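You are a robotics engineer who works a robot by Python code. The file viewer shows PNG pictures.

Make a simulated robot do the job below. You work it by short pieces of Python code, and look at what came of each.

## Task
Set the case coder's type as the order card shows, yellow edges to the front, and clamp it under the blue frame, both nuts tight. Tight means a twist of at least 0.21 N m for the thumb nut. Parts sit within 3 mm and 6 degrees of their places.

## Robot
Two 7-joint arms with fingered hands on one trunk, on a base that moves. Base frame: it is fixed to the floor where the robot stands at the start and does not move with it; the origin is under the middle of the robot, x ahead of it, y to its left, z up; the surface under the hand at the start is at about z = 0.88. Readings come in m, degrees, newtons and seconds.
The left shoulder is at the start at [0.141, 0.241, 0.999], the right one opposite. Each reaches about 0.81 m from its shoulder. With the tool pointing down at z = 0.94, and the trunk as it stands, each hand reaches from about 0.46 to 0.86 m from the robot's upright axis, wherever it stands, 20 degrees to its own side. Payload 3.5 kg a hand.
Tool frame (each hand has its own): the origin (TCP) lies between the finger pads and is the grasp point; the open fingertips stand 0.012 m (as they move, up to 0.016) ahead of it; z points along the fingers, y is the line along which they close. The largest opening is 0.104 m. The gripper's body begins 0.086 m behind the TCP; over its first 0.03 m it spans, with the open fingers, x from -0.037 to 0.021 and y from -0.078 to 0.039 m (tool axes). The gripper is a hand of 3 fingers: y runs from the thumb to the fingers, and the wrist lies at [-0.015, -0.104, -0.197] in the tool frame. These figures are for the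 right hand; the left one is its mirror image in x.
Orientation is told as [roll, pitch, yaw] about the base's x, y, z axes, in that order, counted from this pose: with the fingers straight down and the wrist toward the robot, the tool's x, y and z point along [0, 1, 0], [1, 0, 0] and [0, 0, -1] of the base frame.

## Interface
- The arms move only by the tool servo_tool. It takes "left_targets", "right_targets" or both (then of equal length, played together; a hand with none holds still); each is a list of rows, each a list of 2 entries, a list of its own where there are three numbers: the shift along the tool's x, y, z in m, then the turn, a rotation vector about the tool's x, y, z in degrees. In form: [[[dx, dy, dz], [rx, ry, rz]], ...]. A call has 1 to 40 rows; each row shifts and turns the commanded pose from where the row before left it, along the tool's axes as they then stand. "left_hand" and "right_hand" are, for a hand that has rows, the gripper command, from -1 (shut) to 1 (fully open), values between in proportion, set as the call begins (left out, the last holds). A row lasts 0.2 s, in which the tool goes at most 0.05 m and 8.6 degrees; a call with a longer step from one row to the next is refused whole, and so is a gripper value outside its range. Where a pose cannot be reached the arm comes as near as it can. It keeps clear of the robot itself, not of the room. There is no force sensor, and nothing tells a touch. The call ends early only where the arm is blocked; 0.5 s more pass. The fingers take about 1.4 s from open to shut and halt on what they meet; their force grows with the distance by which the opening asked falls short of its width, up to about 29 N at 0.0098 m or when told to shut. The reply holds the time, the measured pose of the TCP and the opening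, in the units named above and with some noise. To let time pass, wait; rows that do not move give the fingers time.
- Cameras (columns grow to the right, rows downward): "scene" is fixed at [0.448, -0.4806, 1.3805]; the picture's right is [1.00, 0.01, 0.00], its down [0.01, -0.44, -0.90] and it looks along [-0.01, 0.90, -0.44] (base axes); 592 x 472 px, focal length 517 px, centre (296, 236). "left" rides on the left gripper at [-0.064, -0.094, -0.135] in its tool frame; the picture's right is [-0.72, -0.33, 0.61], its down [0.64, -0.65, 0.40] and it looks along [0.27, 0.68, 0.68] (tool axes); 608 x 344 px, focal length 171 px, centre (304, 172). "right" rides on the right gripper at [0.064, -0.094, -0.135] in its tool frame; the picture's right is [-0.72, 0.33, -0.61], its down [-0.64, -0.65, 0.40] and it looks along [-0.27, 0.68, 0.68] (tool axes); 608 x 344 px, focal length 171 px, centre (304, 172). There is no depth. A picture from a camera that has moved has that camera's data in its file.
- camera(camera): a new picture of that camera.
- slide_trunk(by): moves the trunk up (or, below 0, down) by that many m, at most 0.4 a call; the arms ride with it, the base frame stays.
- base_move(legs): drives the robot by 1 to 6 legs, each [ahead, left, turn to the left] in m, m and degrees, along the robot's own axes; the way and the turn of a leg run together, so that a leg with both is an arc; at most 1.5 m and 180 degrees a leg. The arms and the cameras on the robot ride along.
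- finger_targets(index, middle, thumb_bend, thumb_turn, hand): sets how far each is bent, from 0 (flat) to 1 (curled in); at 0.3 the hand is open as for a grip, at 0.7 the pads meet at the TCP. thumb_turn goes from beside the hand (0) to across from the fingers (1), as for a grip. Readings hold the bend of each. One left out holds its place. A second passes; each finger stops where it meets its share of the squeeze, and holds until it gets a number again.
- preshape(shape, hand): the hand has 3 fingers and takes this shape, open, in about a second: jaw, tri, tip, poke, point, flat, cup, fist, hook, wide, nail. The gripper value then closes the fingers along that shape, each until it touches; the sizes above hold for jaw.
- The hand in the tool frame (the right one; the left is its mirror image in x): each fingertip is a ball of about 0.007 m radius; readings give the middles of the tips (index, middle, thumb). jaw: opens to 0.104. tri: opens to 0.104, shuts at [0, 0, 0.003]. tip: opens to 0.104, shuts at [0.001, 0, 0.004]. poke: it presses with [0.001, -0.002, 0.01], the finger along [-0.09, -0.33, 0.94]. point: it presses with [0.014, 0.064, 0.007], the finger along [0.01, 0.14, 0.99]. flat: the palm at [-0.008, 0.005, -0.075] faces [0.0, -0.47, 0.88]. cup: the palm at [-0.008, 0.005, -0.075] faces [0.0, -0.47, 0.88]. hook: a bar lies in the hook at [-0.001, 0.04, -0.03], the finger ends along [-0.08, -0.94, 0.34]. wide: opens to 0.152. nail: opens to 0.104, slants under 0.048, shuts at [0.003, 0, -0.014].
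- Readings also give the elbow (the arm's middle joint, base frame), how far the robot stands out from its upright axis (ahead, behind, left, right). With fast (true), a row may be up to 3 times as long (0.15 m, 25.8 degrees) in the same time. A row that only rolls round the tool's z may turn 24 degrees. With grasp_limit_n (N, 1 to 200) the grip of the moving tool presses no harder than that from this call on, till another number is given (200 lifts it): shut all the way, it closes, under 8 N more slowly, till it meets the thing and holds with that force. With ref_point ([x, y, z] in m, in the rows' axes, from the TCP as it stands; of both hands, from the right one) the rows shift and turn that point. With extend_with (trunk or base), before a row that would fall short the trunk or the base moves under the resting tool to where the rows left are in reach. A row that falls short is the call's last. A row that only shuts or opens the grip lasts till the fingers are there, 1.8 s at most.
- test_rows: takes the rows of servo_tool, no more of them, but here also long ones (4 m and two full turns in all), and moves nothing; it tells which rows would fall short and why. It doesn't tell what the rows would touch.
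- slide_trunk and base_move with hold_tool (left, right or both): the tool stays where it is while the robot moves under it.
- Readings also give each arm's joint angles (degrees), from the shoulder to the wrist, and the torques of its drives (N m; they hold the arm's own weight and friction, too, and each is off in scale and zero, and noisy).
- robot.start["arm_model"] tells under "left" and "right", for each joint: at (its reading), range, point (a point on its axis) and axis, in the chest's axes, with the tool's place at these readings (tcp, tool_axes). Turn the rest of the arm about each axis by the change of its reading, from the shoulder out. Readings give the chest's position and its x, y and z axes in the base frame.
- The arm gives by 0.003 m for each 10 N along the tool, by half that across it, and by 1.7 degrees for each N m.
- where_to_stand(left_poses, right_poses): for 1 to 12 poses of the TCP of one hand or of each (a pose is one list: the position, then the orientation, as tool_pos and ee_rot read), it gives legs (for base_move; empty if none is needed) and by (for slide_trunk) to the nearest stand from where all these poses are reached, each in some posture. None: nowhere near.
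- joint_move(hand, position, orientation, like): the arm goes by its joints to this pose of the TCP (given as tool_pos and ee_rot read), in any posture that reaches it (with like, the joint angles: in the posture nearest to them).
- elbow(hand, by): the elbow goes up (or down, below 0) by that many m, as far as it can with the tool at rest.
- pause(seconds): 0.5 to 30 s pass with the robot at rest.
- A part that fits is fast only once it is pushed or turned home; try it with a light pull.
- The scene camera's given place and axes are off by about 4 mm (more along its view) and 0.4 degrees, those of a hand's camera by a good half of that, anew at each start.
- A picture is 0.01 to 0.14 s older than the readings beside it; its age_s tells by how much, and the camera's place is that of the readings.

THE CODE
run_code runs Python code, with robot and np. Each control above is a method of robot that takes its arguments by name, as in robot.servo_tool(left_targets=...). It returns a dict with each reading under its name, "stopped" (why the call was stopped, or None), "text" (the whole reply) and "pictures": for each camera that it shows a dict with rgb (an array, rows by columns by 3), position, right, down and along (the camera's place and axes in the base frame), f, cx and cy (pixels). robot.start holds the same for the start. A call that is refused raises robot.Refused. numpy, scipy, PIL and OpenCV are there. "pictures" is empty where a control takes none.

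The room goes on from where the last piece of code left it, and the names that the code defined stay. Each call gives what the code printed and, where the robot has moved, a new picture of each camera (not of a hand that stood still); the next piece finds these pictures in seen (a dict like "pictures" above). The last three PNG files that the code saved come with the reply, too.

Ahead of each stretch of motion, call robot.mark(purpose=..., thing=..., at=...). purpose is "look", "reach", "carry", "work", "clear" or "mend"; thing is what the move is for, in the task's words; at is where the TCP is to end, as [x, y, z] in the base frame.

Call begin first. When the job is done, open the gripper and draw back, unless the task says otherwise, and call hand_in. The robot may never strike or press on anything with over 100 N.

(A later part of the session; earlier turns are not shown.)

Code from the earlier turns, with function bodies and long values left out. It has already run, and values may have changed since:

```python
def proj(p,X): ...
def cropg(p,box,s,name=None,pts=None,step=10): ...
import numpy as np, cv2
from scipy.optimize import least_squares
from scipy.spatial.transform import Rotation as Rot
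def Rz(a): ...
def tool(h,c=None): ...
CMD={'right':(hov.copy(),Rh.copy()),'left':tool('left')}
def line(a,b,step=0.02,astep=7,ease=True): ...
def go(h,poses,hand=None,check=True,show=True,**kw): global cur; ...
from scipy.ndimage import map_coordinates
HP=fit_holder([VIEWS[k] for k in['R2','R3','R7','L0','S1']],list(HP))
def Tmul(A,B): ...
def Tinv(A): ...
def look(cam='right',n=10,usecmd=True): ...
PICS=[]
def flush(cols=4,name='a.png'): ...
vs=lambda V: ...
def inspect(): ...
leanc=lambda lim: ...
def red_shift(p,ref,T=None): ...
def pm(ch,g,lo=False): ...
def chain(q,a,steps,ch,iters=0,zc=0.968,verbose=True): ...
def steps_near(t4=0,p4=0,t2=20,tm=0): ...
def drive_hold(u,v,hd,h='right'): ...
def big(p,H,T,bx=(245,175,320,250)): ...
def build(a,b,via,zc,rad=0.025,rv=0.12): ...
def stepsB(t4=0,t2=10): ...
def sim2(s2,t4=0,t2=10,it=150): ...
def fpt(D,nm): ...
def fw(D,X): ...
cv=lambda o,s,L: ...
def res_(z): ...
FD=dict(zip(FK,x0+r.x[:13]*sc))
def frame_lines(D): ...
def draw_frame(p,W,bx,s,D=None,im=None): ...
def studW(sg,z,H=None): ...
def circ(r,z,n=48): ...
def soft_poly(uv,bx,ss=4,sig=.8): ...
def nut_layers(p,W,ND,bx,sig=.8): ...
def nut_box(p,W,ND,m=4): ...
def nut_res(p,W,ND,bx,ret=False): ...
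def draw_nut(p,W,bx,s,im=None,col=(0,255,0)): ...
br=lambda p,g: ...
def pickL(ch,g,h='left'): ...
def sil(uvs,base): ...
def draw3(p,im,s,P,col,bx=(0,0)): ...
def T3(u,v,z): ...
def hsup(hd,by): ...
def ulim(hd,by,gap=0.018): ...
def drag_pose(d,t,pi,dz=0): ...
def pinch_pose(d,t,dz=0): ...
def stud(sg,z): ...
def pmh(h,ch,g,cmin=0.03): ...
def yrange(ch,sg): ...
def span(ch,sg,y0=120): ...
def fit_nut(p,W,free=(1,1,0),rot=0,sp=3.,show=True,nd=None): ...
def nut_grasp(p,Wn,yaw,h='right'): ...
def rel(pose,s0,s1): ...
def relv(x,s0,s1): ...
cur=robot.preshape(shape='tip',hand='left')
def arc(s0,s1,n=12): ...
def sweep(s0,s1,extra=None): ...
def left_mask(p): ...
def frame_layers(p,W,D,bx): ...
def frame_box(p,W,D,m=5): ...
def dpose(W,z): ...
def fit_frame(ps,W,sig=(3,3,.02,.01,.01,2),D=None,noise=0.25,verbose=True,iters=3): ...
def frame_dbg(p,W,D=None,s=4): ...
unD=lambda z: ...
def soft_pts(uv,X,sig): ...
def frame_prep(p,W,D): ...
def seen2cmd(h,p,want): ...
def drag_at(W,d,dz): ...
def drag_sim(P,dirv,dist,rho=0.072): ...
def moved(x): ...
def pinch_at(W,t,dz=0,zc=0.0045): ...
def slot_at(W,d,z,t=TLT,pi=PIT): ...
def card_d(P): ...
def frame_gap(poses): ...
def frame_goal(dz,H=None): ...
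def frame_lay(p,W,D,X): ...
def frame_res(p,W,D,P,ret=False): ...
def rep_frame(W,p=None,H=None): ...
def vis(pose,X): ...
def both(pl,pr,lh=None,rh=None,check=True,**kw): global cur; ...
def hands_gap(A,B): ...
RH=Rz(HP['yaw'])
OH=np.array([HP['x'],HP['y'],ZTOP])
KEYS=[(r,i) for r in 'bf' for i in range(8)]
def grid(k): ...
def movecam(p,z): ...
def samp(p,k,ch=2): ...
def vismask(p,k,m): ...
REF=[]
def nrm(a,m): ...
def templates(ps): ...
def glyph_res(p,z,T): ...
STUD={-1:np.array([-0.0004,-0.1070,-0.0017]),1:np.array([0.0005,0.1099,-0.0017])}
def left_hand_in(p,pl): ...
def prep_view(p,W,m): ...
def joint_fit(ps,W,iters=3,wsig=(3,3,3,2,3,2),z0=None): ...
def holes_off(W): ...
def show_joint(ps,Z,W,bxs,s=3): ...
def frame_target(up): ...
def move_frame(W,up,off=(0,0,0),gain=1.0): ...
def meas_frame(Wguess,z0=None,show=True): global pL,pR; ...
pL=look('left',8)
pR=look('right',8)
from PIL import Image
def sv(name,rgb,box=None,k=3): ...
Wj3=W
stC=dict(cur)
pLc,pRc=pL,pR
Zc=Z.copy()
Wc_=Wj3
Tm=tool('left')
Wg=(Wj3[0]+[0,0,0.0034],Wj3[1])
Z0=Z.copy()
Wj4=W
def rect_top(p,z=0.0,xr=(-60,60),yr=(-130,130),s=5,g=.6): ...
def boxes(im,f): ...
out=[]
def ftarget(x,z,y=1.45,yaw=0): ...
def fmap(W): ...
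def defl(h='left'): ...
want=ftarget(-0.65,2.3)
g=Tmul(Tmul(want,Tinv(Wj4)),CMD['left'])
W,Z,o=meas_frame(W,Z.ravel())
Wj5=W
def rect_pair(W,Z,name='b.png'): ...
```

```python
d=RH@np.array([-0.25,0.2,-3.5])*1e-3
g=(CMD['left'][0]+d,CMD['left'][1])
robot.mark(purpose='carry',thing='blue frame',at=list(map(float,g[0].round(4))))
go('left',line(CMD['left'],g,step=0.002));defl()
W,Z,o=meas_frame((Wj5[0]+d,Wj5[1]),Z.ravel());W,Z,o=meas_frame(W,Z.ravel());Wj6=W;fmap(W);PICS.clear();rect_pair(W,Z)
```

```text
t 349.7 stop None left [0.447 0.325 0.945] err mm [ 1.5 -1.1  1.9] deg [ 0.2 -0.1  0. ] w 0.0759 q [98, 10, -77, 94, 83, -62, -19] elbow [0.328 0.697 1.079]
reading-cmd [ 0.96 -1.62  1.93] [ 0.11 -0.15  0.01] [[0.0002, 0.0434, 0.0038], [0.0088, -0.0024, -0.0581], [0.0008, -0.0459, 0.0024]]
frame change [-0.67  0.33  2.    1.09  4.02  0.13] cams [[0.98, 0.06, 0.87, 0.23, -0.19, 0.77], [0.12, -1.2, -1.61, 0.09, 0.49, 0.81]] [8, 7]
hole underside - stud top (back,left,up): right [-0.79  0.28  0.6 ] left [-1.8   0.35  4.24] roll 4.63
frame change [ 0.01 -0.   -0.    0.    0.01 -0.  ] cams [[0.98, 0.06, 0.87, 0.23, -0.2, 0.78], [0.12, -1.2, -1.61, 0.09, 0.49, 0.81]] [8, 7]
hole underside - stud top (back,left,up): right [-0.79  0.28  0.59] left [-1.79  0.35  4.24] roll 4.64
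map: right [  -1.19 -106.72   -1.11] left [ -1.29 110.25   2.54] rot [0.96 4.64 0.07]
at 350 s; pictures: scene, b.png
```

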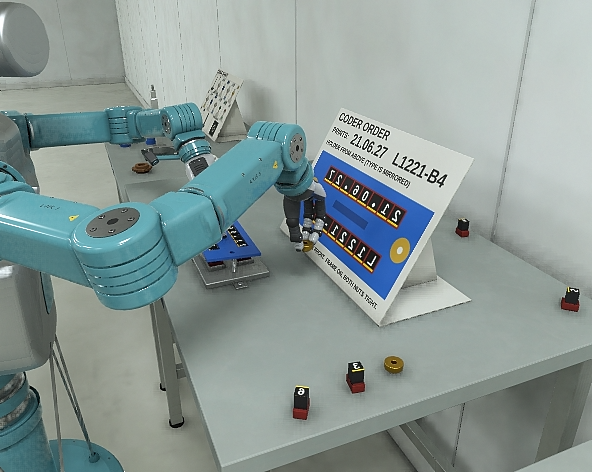

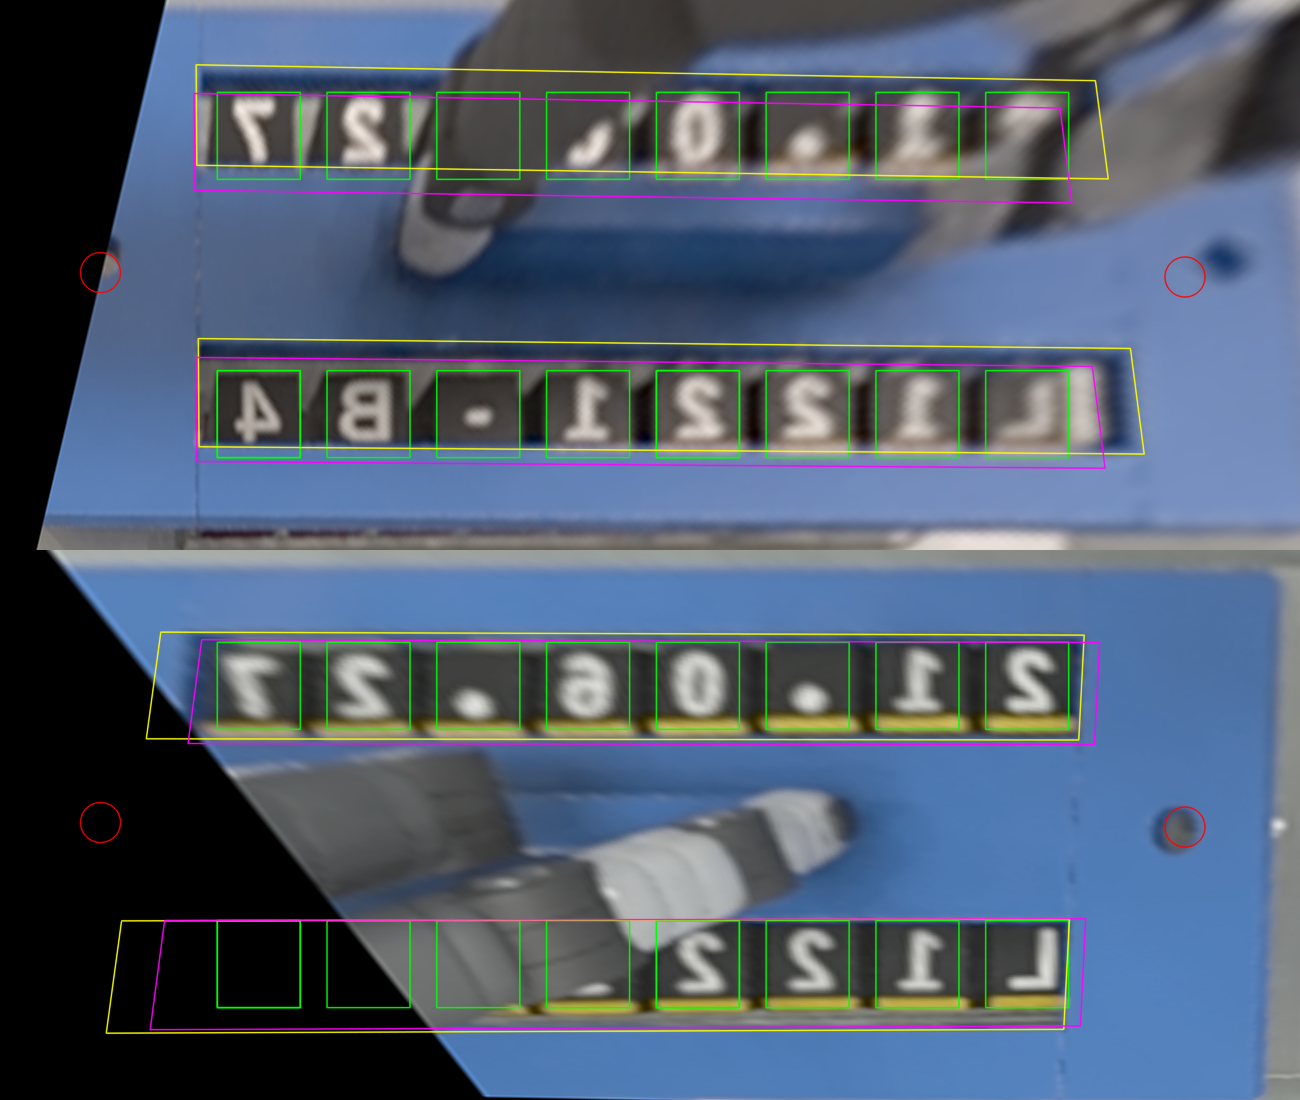

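```python
stC2=dict(cur);pL2,pR2,Z2=pL,pR,Z.copy()
print([k for k in REF[0].keys()])
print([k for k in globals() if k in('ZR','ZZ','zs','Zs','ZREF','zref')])
def crop_at(p,P,half=14,s=10,g=1.0,pts=None):
    u,v=proj(p,P);x0,y0=int(round(u))-half,int(round(v))-half;im=np.pad(br(p,g)['rgb'],((60,60),(60,60),(0,0)))[y0+60:y0+60+2*half,x0+60:x0+60+2*half]
    if im.shape[:2]!=(2*half,2*half): return None
    im=cv2.resize(im,None,fx=s,fy=s,interpolation=cv2.INTER_CUBIC)
    for Q,col in (pts or []): cv2.polylines(im,[np.int32(((proj(p,Q)-[x0,y0])*s-.5)*16)],True,col,1,cv2.LINE_AA,4)
    return im
for p,z,W_ in((pLc,Zc[0],Wc_),(pL2,Z2[0],Wj6)):
    PICS.append(crop_at(movecam(p,z),W_[0]+W_[1]@[0,.100,.005],22,10,.7))
for p,z,W_ in((pRc,Zc[1],Wc_),(pR2,Z2[1],Wj6)):
    PICS.append(crop_at(movecam(p,z),W_[0]+W_[1]@[0,-.1085,.005],10,16,.7))
flush()
PICS.append(cropg(br(pL2,.6),(290,190,420,344),7));flush(name='b.png')
```

```text
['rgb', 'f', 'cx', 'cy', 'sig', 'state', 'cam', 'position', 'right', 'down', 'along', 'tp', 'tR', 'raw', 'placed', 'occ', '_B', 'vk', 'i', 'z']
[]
at 350 s; pictures: a.png, b.png
```

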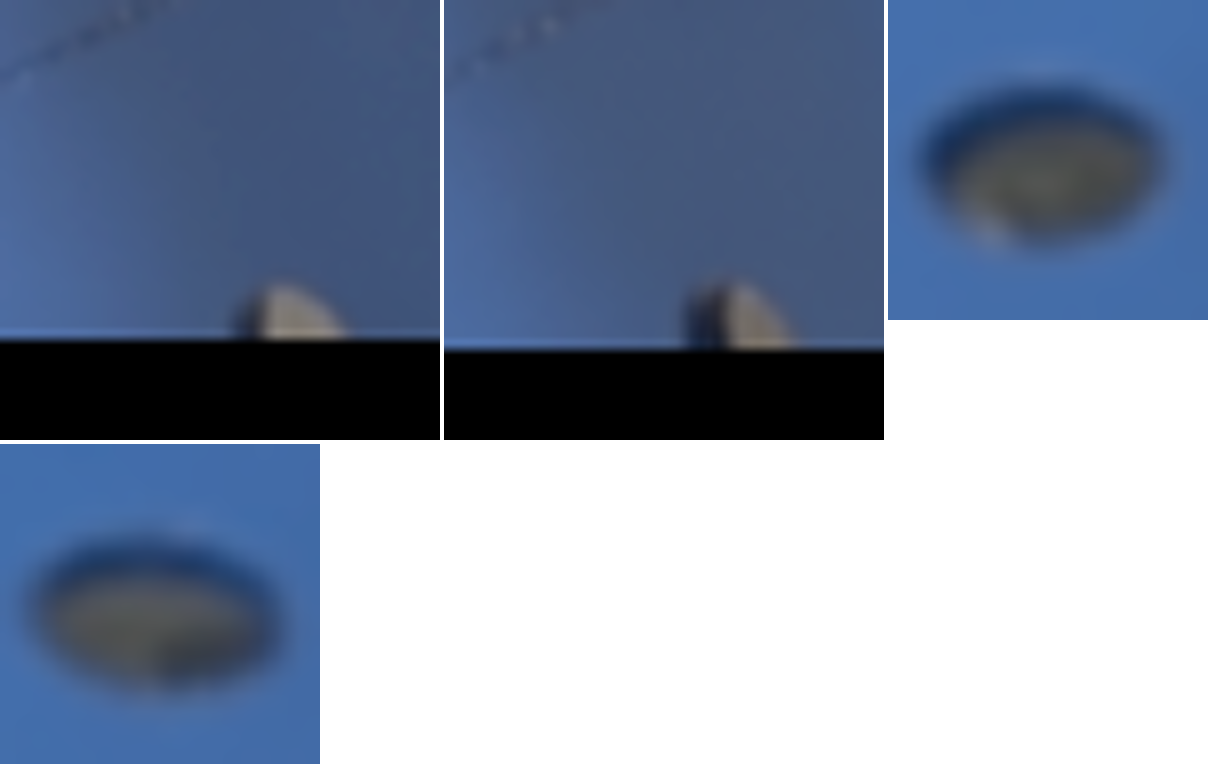

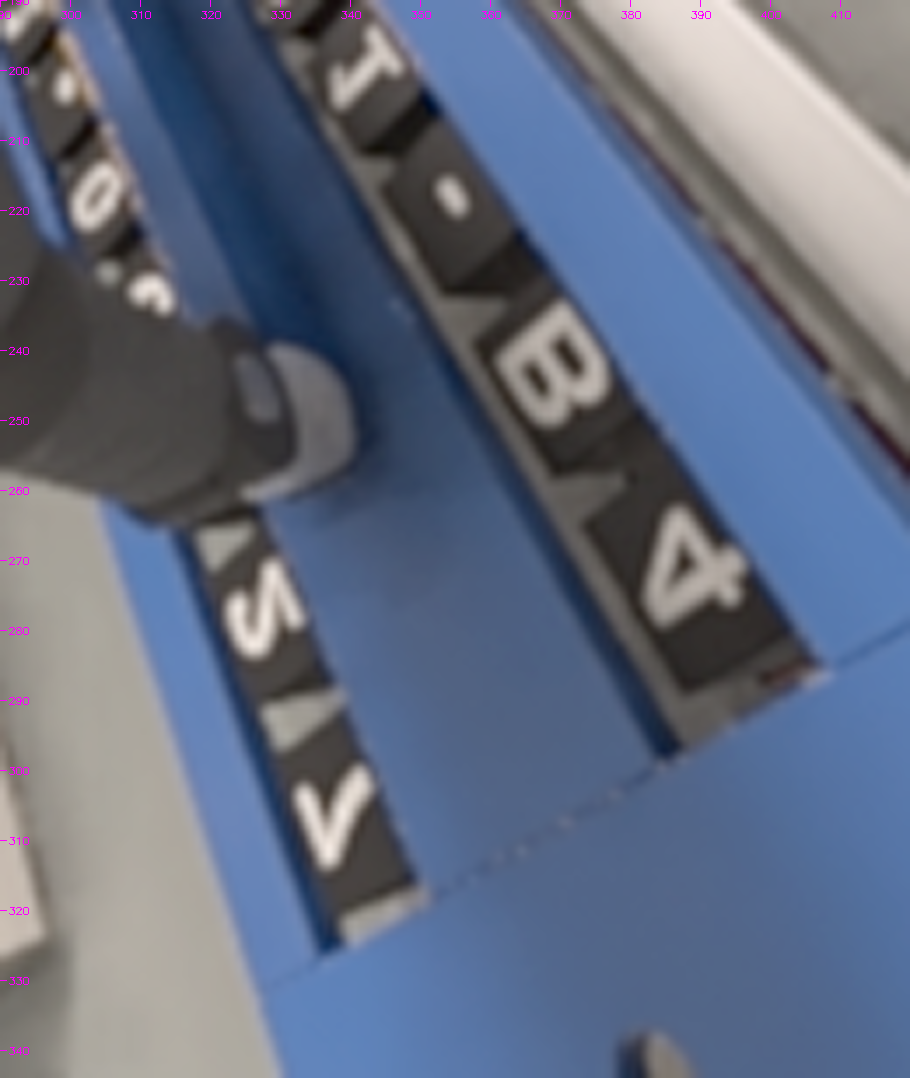

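```python
for sg,name in((1,'a.png'),(-1,'b.png')):
    for i,r in enumerate(REF):
        q=movecam(r,r['z']);P=OH+RH@(STUD[sg]+[0,0,-0.006]);u,v=proj(q,P)
        if not(5<u<603 and 5<v<339): continue
        pts=[((circ(.004,dz)+STUD[sg])@RH.T+OH,col) for dz,col in((0,(255,0,0)),(-0.0328,(0,160,0)))]
        im=crop_at(q,P,17,10,1.6,pts)
        if im is not None: cv2.putText(im,'%d %s'%(i,((q['position']-OH)@RH*1e3).round(0)),(3,15),0,.5,(255,0,255),1);PICS.append(im)
    flush(name=name)
```

```text
at 350 s; pictures: a.png, b.png
```

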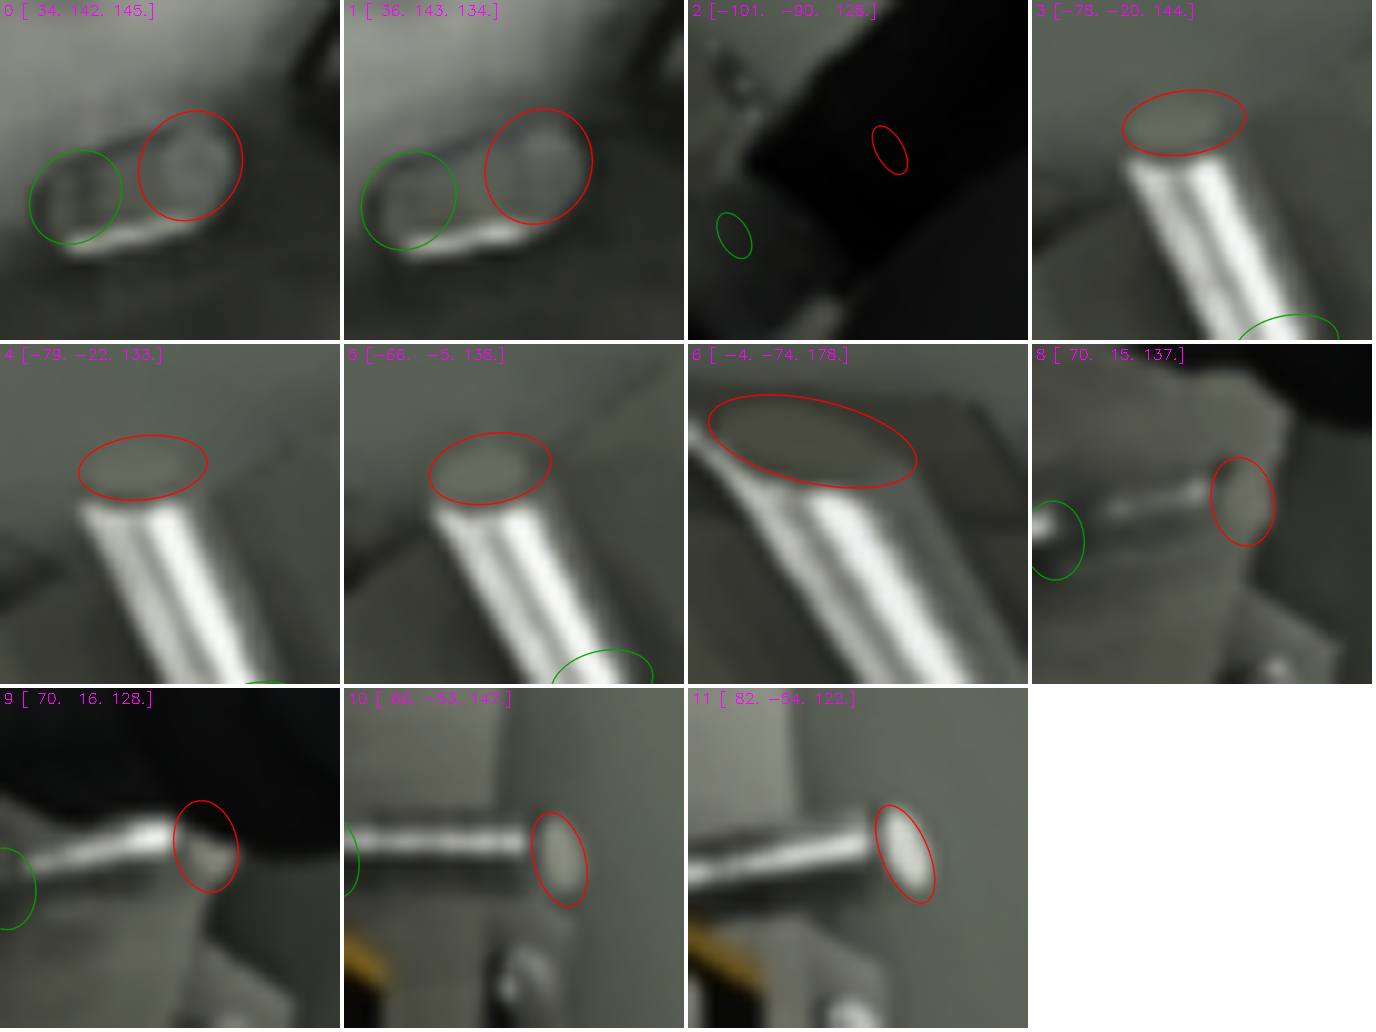

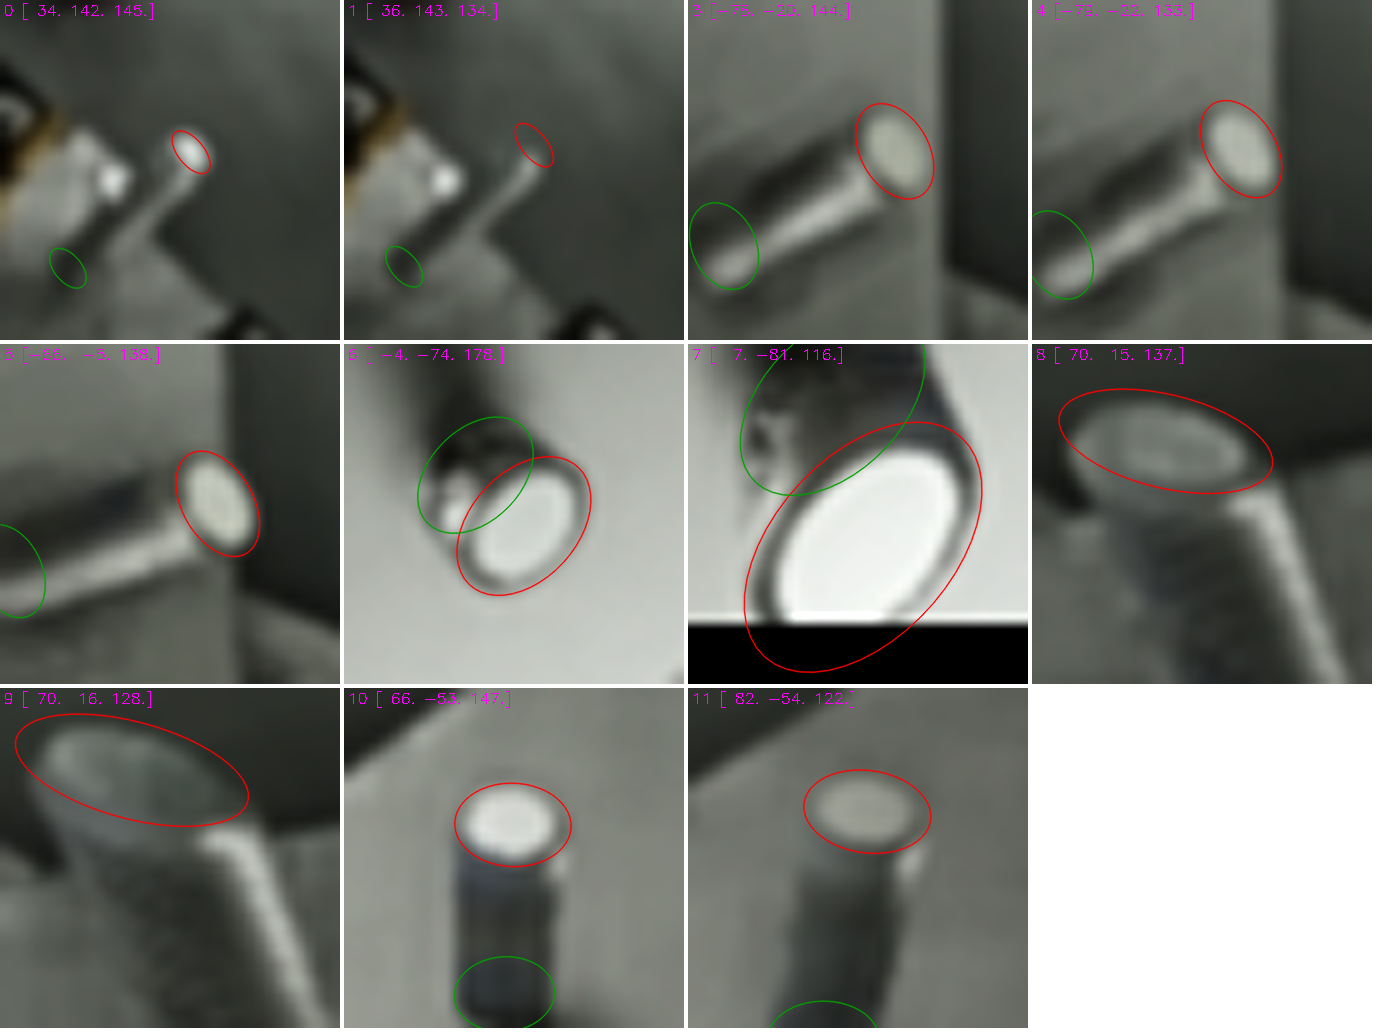

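```python
print(stC2['left_joint torques'],stC2['left_joint angles'])
am=robot.start['arm_model']['left'];print(am)
def axes_now(st,h='left'):
    am=robot.start['arm_model'][h];js=am['joints'] if 'joints' in am else None
    return js
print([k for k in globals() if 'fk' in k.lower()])
```

```text
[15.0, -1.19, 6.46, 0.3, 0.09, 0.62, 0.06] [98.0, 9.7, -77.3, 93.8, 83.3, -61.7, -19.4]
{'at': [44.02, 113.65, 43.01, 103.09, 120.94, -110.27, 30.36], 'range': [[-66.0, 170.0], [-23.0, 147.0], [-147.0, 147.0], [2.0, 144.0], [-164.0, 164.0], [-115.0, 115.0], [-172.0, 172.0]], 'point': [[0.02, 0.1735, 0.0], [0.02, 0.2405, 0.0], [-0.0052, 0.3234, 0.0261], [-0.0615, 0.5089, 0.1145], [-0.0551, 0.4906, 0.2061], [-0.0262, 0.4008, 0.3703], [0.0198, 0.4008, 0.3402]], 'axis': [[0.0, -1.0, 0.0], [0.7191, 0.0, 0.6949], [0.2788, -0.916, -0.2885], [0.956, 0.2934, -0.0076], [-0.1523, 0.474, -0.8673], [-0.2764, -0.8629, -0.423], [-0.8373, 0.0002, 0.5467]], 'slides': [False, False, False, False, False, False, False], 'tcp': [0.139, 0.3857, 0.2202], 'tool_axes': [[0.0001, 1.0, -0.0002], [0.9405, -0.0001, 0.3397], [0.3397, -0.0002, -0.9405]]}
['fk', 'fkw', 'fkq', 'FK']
at 350 s; pictures: none, as the robot has not moved
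```

```python
def jac(st,h='left'):
    am=robot.start['arm_model'][h];q=np.array(st[h+'_joint angles'])-am['at'];R=np.eye(3);t=np.zeros(3);A=np.array(st['chest axes']).T;c=np.array(st['chest position']);ax=[];pt=[]
    for a,p,d in zip(am['axis'],am['point'],q):
        a=np.array(a);p=np.array(p);ax.append(A@R@a);pt.append(c+A@(R@p+t));Rj=Rot.from_rotvec(a/np.linalg.norm(a)*np.radians(d)).as_matrix();t=R@(p-Rj@p)+t;R=R@Rj
    return np.array(ax),np.array(pt),c+A@(R@am['tcp']+t)
ax,pt,tc=jac(stC2);print(tc,stC2['left_tool_pos'])
print((ax@RH).round(2));print(((pt-OH)@RH*1e3).round(0))
free=np.array([15.04,-0.1,7.55,0.8,-0.01,0.94,-0.02])
print('first',(np.array(stC['left_joint torques'])-free).round(2),'second',(np.array(stC2['left_joint torques'])-free).round(2))
for y in(-85,-40,0,40,85,110):
    P=OH+RH@[0,y*1e-3,0];print(y,(-np.einsum('ij,ij->i',ax,np.cross(P-pt,[0,0,10]))).round(2))
for F in([10,0,0],[0,10,0]): print(F,(-np.einsum('ij,ij->i',ax,np.cross(OH-pt,RH@F))).round(2))
```

```text
[0.2748 0.48   0.945 ] [0.2741, 0.48, 0.9448]
[[ 0.11 -0.99 -0.  ]
 [ 0.08  0.01  1.  ]
 [-0.96 -0.27  0.08]
 [-0.02 -0.22 -0.98]
 [-0.22  0.95 -0.21]
 [-0.97 -0.24 -0.04]
 [-0.19  0.62  0.76]]
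[[-413.  246.  172.]
 [-420.  313.  172.]
 [-334.  337.  165.]
 [-123.  369.  153.]
 [ -75.  290.  169.]
 [ -33.  109.  209.]
 [ -23.   75.  167.]]
first [-2.9   0.32 -3.9  -1.66 -0.24 -0.88 -0.02] second [-0.04 -1.09 -1.09 -0.5   0.1  -0.32  0.08]
-85 [-3.74  0.38 -4.96 -0.37 -0.12 -1.97 -0.16]
-40 [-3.79  0.34 -4.53 -0.36 -0.02 -1.53 -0.07]
0 [-3.84  0.3  -4.15 -0.35  0.07 -1.14  0.  ]
40 [-3.88  0.27 -3.76 -0.34  0.16 -0.75  0.08]
85 [-3.93  0.23 -3.33 -0.33  0.26 -0.32  0.16]
110 [-3.96  0.21 -3.09 -0.33  0.32 -0.07  0.21]
[10, 0, 0] [-1.71 -3.1  -0.74  3.26  2.22 -0.45  0.47]
[0, 10, 0] [-0.19 -4.33  1.3   1.23  0.53  2.04  0.14]
at 350 s; pictures: none, as the robot has not moved
```

```python
def ori(W): return np.degrees(Rot.from_matrix(RH.T@W[1]).as_rotvec()).round(2)
for nm,p,W_ in(('R second',pR2,Wj6),('L second',pL2,Wj6),('R first',pRc,Wc_),('L first',pLc,Wc_)):
    print(nm);W1=fit_frame([p],W_,sig=(5,5,5,3,3,3));fmap(W1)
```

```text
R second
frame change [ 0.05  1.28  0.11 -0.81 -1.39 -1.05] sd [0.03 0.07 0.11 0.07 0.11 0.02] rms 0.065
map: right [  -3.01 -105.45    0.69] left [  0.65 111.52   1.  ] rot [ 0.11  3.26 -0.96]
L second
frame change [-1.57  0.1  -0.37  0.17  0.95 -0.71] sd [0.13 0.06 0.13 0.08 0.12 0.04] rms 0.093
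map: right [  -4.15 -106.61   -1.55] left [ -1.52 110.34   2.51] rot [ 1.11  5.59 -0.64]
R first
frame change [ 0.31  1.91  1.6   0.37 -0.92 -0.32] sd [0.02 0.06 0.12 0.08 0.11 0.02] rms 0.078
map: right [  -0.14 -104.66   -2.02] left [  1.17 112.28   2.9 ] rot [ 1.27 -8.82 -0.44]
L first
frame change [-0.25 -0.41 -2.67 -0.1   1.39 -0.6 ] sd [0.1  0.05 0.15 0.08 0.14 0.03] rms 0.087
map: right [  -0.75 -106.93   -5.55] left [  1.83 110.03  -2.26] rot [ 0.83 -6.5  -0.73]
at 350 s; pictures: none, as the robot has not moved
```

```python
def rect_raw(p,z,xr,yr,s=4):
    xs=np.arange(xr[1],xr[0],-1/s)-.5/s;ys=np.arange(yr[1],yr[0],-1/s)-.5/s
    G=np.stack([np.repeat(xs[:,None],len(ys),1),np.repeat(ys[None],len(xs),0),np.full((len(xs),len(ys)),z)],-1)*1e-3@RH.T+OH
    uv=(proj(p,G)-.5);im=np.stack([map_coordinates(p['rgb'][...,c].astype(float),[uv[...,1],uv[...,0]],order=3,mode='constant') for c in range(3)],-1)
    return im,xs,ys
pR3=look('right',24);pL3=look('left',24)
im,xs,ys=rect_raw(pR3,0,(-75,75),(-150,150))
o=np.uint8(255*np.clip(im/255,0,1)**.6)
for x in range(-70,71,10): cv2.putText(o,str(x),(0,int((75-x)*4)+4),0,.4,(255,0,255),1)
for y in range(-140,141,20): cv2.putText(o,str(y),(int((150-y)*4)-10,12),0,.4,(255,0,255),1)
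im2,xs,ys=rect_raw(pL3,0,(-75,75),(-150,150));o2=np.uint8(255*np.clip(im2/255,0,1)**.6)
Image.fromarray(np.vstack([o,o2])).save('a.png')
```

```text
at 350 s; pictures: a.png
```

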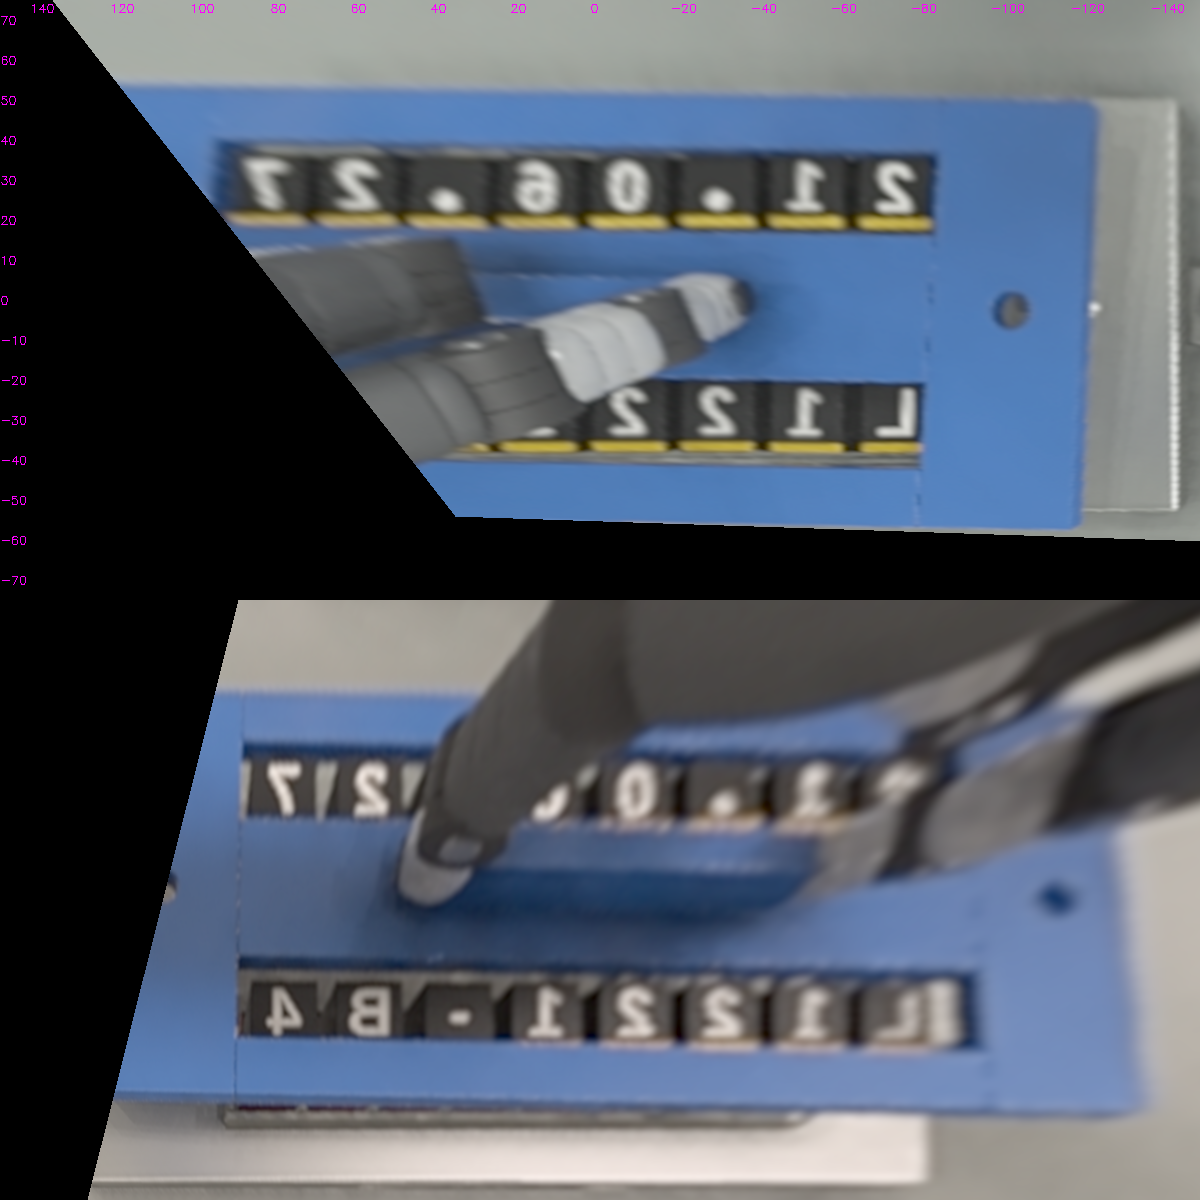

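```python
from scipy.ndimage import gaussian_filter1d as gf1
def trace(F,xs,ys,x0,hw,yranges,mode,name='',bins=5):
    Y=[];Xv=[]
    for (a,b) in yranges:
        nb=max(1,int(round((b-a)/bins)))
        for j in range(nb):
            m=(ys>=a+(b-a)*j/nb)&(ys<a+(b-a)*(j+1)/nb);pr=F[:,m].mean(1);yc=ys[m].mean();xc=x0(yc) if callable(x0) else x0
            if mode!='peak': pr=np.gradient(gf1(pr,1.5),xs)*mode
            w=np.abs(xs-xc)<hw;i=np.where(w)[0][np.argmax(pr[w])];th=pr[i]*0.5 if mode!='peak' else (pr[i]+np.median(pr[w]))/2
            lo=i
            while pr[lo-1]>th and i-lo<20: lo-=1
            hi=i
            while pr[hi+1]>th and hi-i<20: hi+=1
            ww=pr[lo:hi+1]-th;Y.append(yc);Xv.append((xs[lo:hi+1]*ww).sum()/ww.sum())
    Y=np.array(Y);Xv=np.array(Xv);r=least_squares(lambda z:z[0]+z[1]*Y-Xv,[Xv.mean(),0],loss='soft_l1',f_scale=.15);print('%-16s x0 %.2f  yaw %.2f  rms %.2f'%(name,r.x[0],-np.degrees(r.x[1]),r.fun.std()),(Xv.round(1) if len(Xv)<=8 else ''));return r.x
def analyse_R(p):
    im,xs,ys=rect_raw(p,0,(-75,75),(-150,150));blue=im[...,2]-im[...,0];B=im[...,2];yel=(im[...,0]+im[...,1])/2-im[...,2];lum=im@[.3,.6,.1]
    cy=[(3.5-k)*21.96+3 for k in range(8)]
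    o={}
    o['yb']=trace(lum,xs,ys,19.8,2,[(c-5,c+5) for c in cy],'peak','back yellow lum',10)
    o['yb2']=trace(yel,xs,ys,19.8,3,[(c-5,c+5) for c in cy],'peak','back yellow chr',10)
    o['yf']=trace(lum,xs,ys,-36.5,1.5,[(c-5,c+5) for c in cy[3:]],'peak','front yellow lum',10)
    o['yf2']=trace(yel,xs,ys,-36.5,3,[(c-5,c+5) for c in cy[3:]],'peak','front yellow chr',10)
    o['bo']=trace(blue,xs,ys,52,5,[(-115,110)],-1,'back outer')
    o['bb']=trace(blue,xs,ys,38,4,[(-80,85)],1,'bslot back')
    o['bf']=trace(blue,xs,ys,17,4,[(-80,80)],-1,'bslot front')
    o['fb']=trace(blue,xs,ys,-20,4,[(-78,-15)],1,'fslot back')
    o['ff']=trace(blue,xs,ys,-41,4,[(-78,30)],-1,'fslot front')
    return o
oR=analyse_R(pR3);print('first catch');oR1=analyse_R(pRc)
```

```text
back yellow lum  x0 19.43  yaw -0.16  rms 0.20 [19.7 19.7 19.2 19.2 19.3 19.6 19.5 19.1]
back yellow chr  x0 19.73  yaw -0.41  rms 0.17 [20.4 20.2 19.7 19.6 19.5 19.7 19.5 19.2]
front yellow lum x0 -36.84  yaw -0.02  rms 0.14 [-36.9 -36.7 -36.7 -37.1 -36.8]
front yellow chr x0 -36.74  yaw -0.10  rms 0.09 [-36.8 -36.7 -36.6 -36.9 -36.9]
back outer       x0 51.93  yaw -0.97  rms 0.05 
bslot back       x0 37.95  yaw -1.07  rms 0.07 
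bslot front      x0 17.84  yaw -0.51  rms 0.16 
fslot back       x0 -19.44  yaw -0.98  rms 0.06 
fslot front      x0 -38.02  yaw -0.07  rms 1.64 
first catch
back yellow lum  x0 19.71  yaw -0.03  rms 0.15 [19.8 19.8 19.7 19.6 19.4 19.7 19.7 19.9]
back yellow chr  x0 20.36  yaw -0.31  rms 0.16 [21.1 20.8 20.4 20.3 20.2 20.2 20.1 20.1]
front yellow lum x0 -36.24  yaw -0.47  rms 0.04 [-36.1 -36.3 -36.5 -36.7 -36.8]
front yellow chr x0 -36.10  yaw -0.47  rms 0.04 [-36.  -36.1 -36.4 -36.6 -36.6]
back outer       x0 55.57  yaw -0.71  rms 0.04 
bslot back       x0 40.60  yaw -0.72  rms 0.08 
bslot front      x0 18.55  yaw -0.25  rms 0.15 
fslot back       x0 -18.01  yaw -0.21  rms 0.40 
fslot front      x0 -37.61  yaw -0.34  rms 0.10
at 350 s; pictures: none, as the robot has not moved
```

```python
c=OH+RH@np.array([-0.6,1.45,0])*1e-3
def nudge(T,d,rv,c):
    R=Rot.from_rotvec(np.radians(RH@np.array(rv,float))).as_matrix();return (R@(T[0]-c)+c+RH@np.array(d)*1e-3,R@T[1])
g=nudge(CMD['left'],[0.1,0,4.5],[0.6,0,0.7],c)
robot.mark(purpose='mend',thing='blue frame',at=list(map(float,g[0].round(4))))
go('left',line(CMD['left'],g,step=0.0025));defl();print(cur['left_joint torques'])
pR=look('right',24);pL=look('left',24)
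oR=analyse_R(pR)
def show_raw(pR,pL):
    im,xs,ys=rect_raw(pR,0,(-75,75),(-150,150));o=np.uint8(255*np.clip(im/255,0,1)**.6)
    for x in range(-70,71,10): cv2.putText(o,str(x),(0,int((75-x)*4)+4),0,.4,(255,0,255),1)
    for y in range(-140,141,20): cv2.putText(o,str(y),(int((150-y)*4)-10,12),0,.4,(255,0,255),1)
    im2,xs,ys=rect_raw(pL,0,(-75,75),(-150,150));o2=np.uint8(255*np.clip(im2/255,0,1)**.6)
    for x in range(-70,71,10): cv2.putText(o2,str(x),(0,int((75-x)*4)+4),0,.4,(255,0,255),1)
    Image.fromarray(np.vstack([o,o2])).save('a.png')
show_raw(pR,pL)
```

```text
Traceback (most recent call last):
  File "code216", line 6, in <module>
    go('left',line(CMD['left'],g,step=0.0025));defl();print(cur['left_joint torques'])
    ~~^^^^^^^^^^^^^^^^^^^^^^^^^^^^^^^^^^^^^^^^
  File "code29", line 36, in go
    rows=rows_of(h,poses)
  File "code29", line 17, in rows_of
    out.append([F(R0_.T@(p-p0)),F(np.degrees(Rot.from_matrix(R0_.T@R).as_rotvec()))]);p0,R0_=p,R
                ~^^^^^^^^^^^^^^
TypeError: 'list' object is not callable
at 350 s; pictures: none, as the robot has not moved
```

```python
F=lambda v:[round(float(x),6) for x in v]
import types,dis
used={}
for k,fn_ in list(globals().items()):
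    if isinstance(fn_,types.FunctionType) and fn_.__globals__ is globals():
        def names(co):
            s={i.argval for i in dis.get_instructions(co) if i.opname=='LOAD_GLOBAL'}
            for c_ in co.co_consts:
                if isinstance(c_,types.CodeType): s|=names(c_)
            return s
        for n_ in names(fn_.__code__): used.setdefault(n_,[]).append(k)
for n_ in 'o c g d im P W Z ax pt tc am free q r f out name nm pts u v xs ys y x i sg p z rs fn want sv boxes ori trace jac nudge defl F W1 W_ Tm Z0 Wg'.split():
    if n_ in used: print(n_,used[n_])
```

```text
y ['ring', 'rods']
x ['ring', 'rods']
boxes ['rect_pair']
trace ['analyse_R']
jac ['sim_path']
F ['rows_of', 'reach', 'to_pocket', 'release', 'jmove', 'reach2', 'to_pocket2']
at 350 s; pictures: none, as the robot has not moved
```

```python
jacW=jac
print(used.get('sim_path'))
g=nudge(CMD['left'],[0.1,0,4.5],[0.6,0,0.7],OH+RH@np.array([-0.6,1.45,0])*1e-3)
robot.mark(purpose='mend',thing='blue frame',at=F(g[0]))
go('left',line(CMD['left'],g,step=0.0025));defl();print(cur['left_joint torques'])
pR=look('right',24);pL=look('left',24)
oR=analyse_R(pR)
def show_raw(pR,pL):
    im,xs,ys=rect_raw(pR,0,(-75,75),(-150,150));o=np.uint8(255*np.clip(im/255,0,1)**.6)
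    for x in range(-70,71,10): cv2.putText(o,str(x),(0,int((75-x)*4)+4),0,.4,(255,0,255),1)
    for y in range(-140,141,20): cv2.putText(o,str(y),(int((150-y)*4)-10,12),0,.4,(255,0,255),1)
    im2,xs,ys=rect_raw(pL,0,(-75,75),(-150,150));o2=np.uint8(255*np.clip(im2/255,0,1)**.6)
    for x in range(-70,71,10): cv2.putText(o2,str(x),(0,int((75-x)*4)+4),0,.4,(255,0,255),1)
    Image.fromarray(np.vstack([o,o2])).save('a.png')
show_raw(pR,pL)
```

```text
None
t 350.6 stop None left [0.447 0.325 0.948] err mm [ 1.4 -1.3  1.1] deg [-0.2 -0.  -0.1] w 0.0759 q [99, 10, -78, 94, 84, -62, -19] elbow [0.329 0.696 1.087]
reading-cmd [ 0.75 -1.73  1.12] [-0.19  0.04 -0.09] [[0.0002, 0.0434, 0.0038], [0.0088, -0.0024, -0.0581], [-0.0001, -0.0446, 0.003]]
[16.29, -1.44, 7.71, 0.27, 0.03, 0.79, 0.0]
back yellow lum  x0 19.28  yaw -0.20  rms 0.98 [16.7 19.9 19.5 19.4 19.2 19.2 18.9 19.1]
back yellow chr  x0 21.65  yaw -2.20  rms 0.72 [24.7 23.9 23.3 20.6 20.2 20.  19.7 19.6]
front yellow lum x0 -37.27  yaw -0.10  rms 0.14 [-37.3 -37.2 -37.2 -37.6 -37.4]
front yellow chr x0 -37.22  yaw -0.09  rms 0.09 [-37.3 -37.2 -37.1 -37.4 -37.3]
back outer       x0 55.20  yaw -0.96  rms 0.04 
bslot back       x0 40.51  yaw -1.02  rms 0.10 
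bslot front      x0 18.80  yaw -0.89  rms 0.25 
fslot back       x0 -18.59  yaw -1.01  rms 0.02 
fslot front      x0 -39.48  yaw -1.02  rms 1.01
at 351 s; pictures: scene, left, a.png
```

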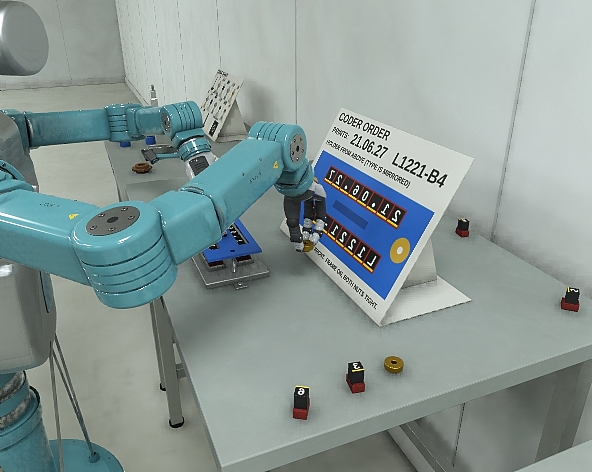

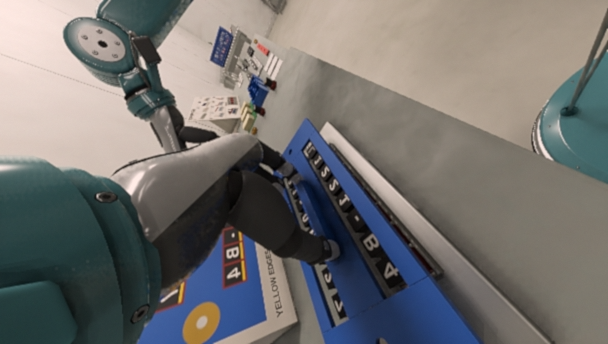

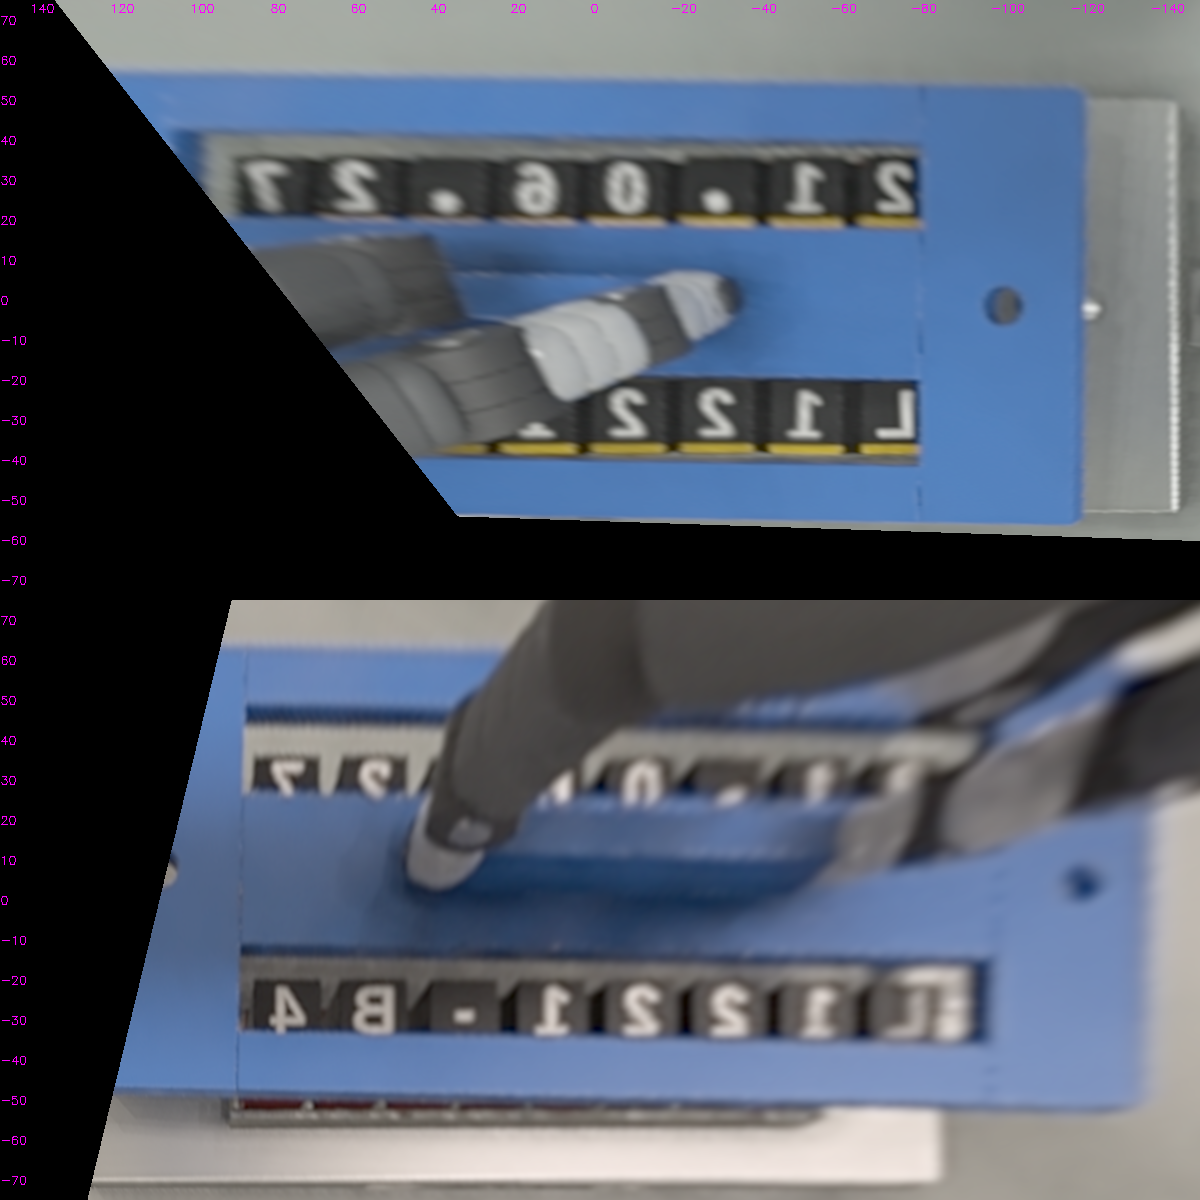

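```python
g=nudge(CMD['left'],[-1.1,0,-0.7],[0,0,0.8],OH+RH@np.array([-0.6,0,0])*1e-3)
robot.mark(purpose='mend',thing='blue frame',at=F(g[0]))
go('left',line(CMD['left'],g,step=0.0025,astep=.8));defl();print(cur['left_joint torques'])
pR=look('right',24);pL=look('left',24)
oR=analyse_R(pR);show_raw(pR,pL)
```

```text
t 351.3 stop None left [0.445 0.324 0.946] err mm [ 1.3 -2.7 -0.2] deg [-0.2 -0.   0.2] w 0.0759 q [99, 10, -78, 94, 82, -61, -17] elbow [0.33  0.696 1.086]
reading-cmd [ 0.12 -3.03 -0.18] [-0.19  0.04  0.21] [[0.0002, 0.0434, 0.0038], [0.0088, -0.0024, -0.0581], [-0.0001, -0.0446, 0.003]]
[16.14, -0.41, 7.41, 0.53, -0.1, 0.91, 0.07]
back yellow lum  x0 19.22  yaw -0.05  rms 0.19 [19.4 19.6 19.1 18.9 19.  19.3 19.1 19.3]
back yellow chr  x0 19.39  yaw -0.06  rms 0.15 [19.6 19.7 19.2 19.2 19.2 19.4 19.3 19.4]
front yellow lum x0 -37.10  yaw 0.04  rms 0.14 [-37.1 -37.1 -37.  -37.4 -37. ]
front yellow chr x0 -36.99  yaw -0.09  rms 0.08 [-37.  -37.  -36.9 -37.2 -37.1]
back outer       x0 52.59  yaw -0.02  rms 0.06 
bslot back       x0 38.01  yaw -0.11  rms 0.11 
bslot front      x0 17.44  yaw -0.04  rms 0.16 
fslot back       x0 -20.52  yaw 0.03  rms 0.05 
fslot front      x0 -38.31  yaw -0.13  rms 1.81
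at 351 s; pictures: scene, a.png
```

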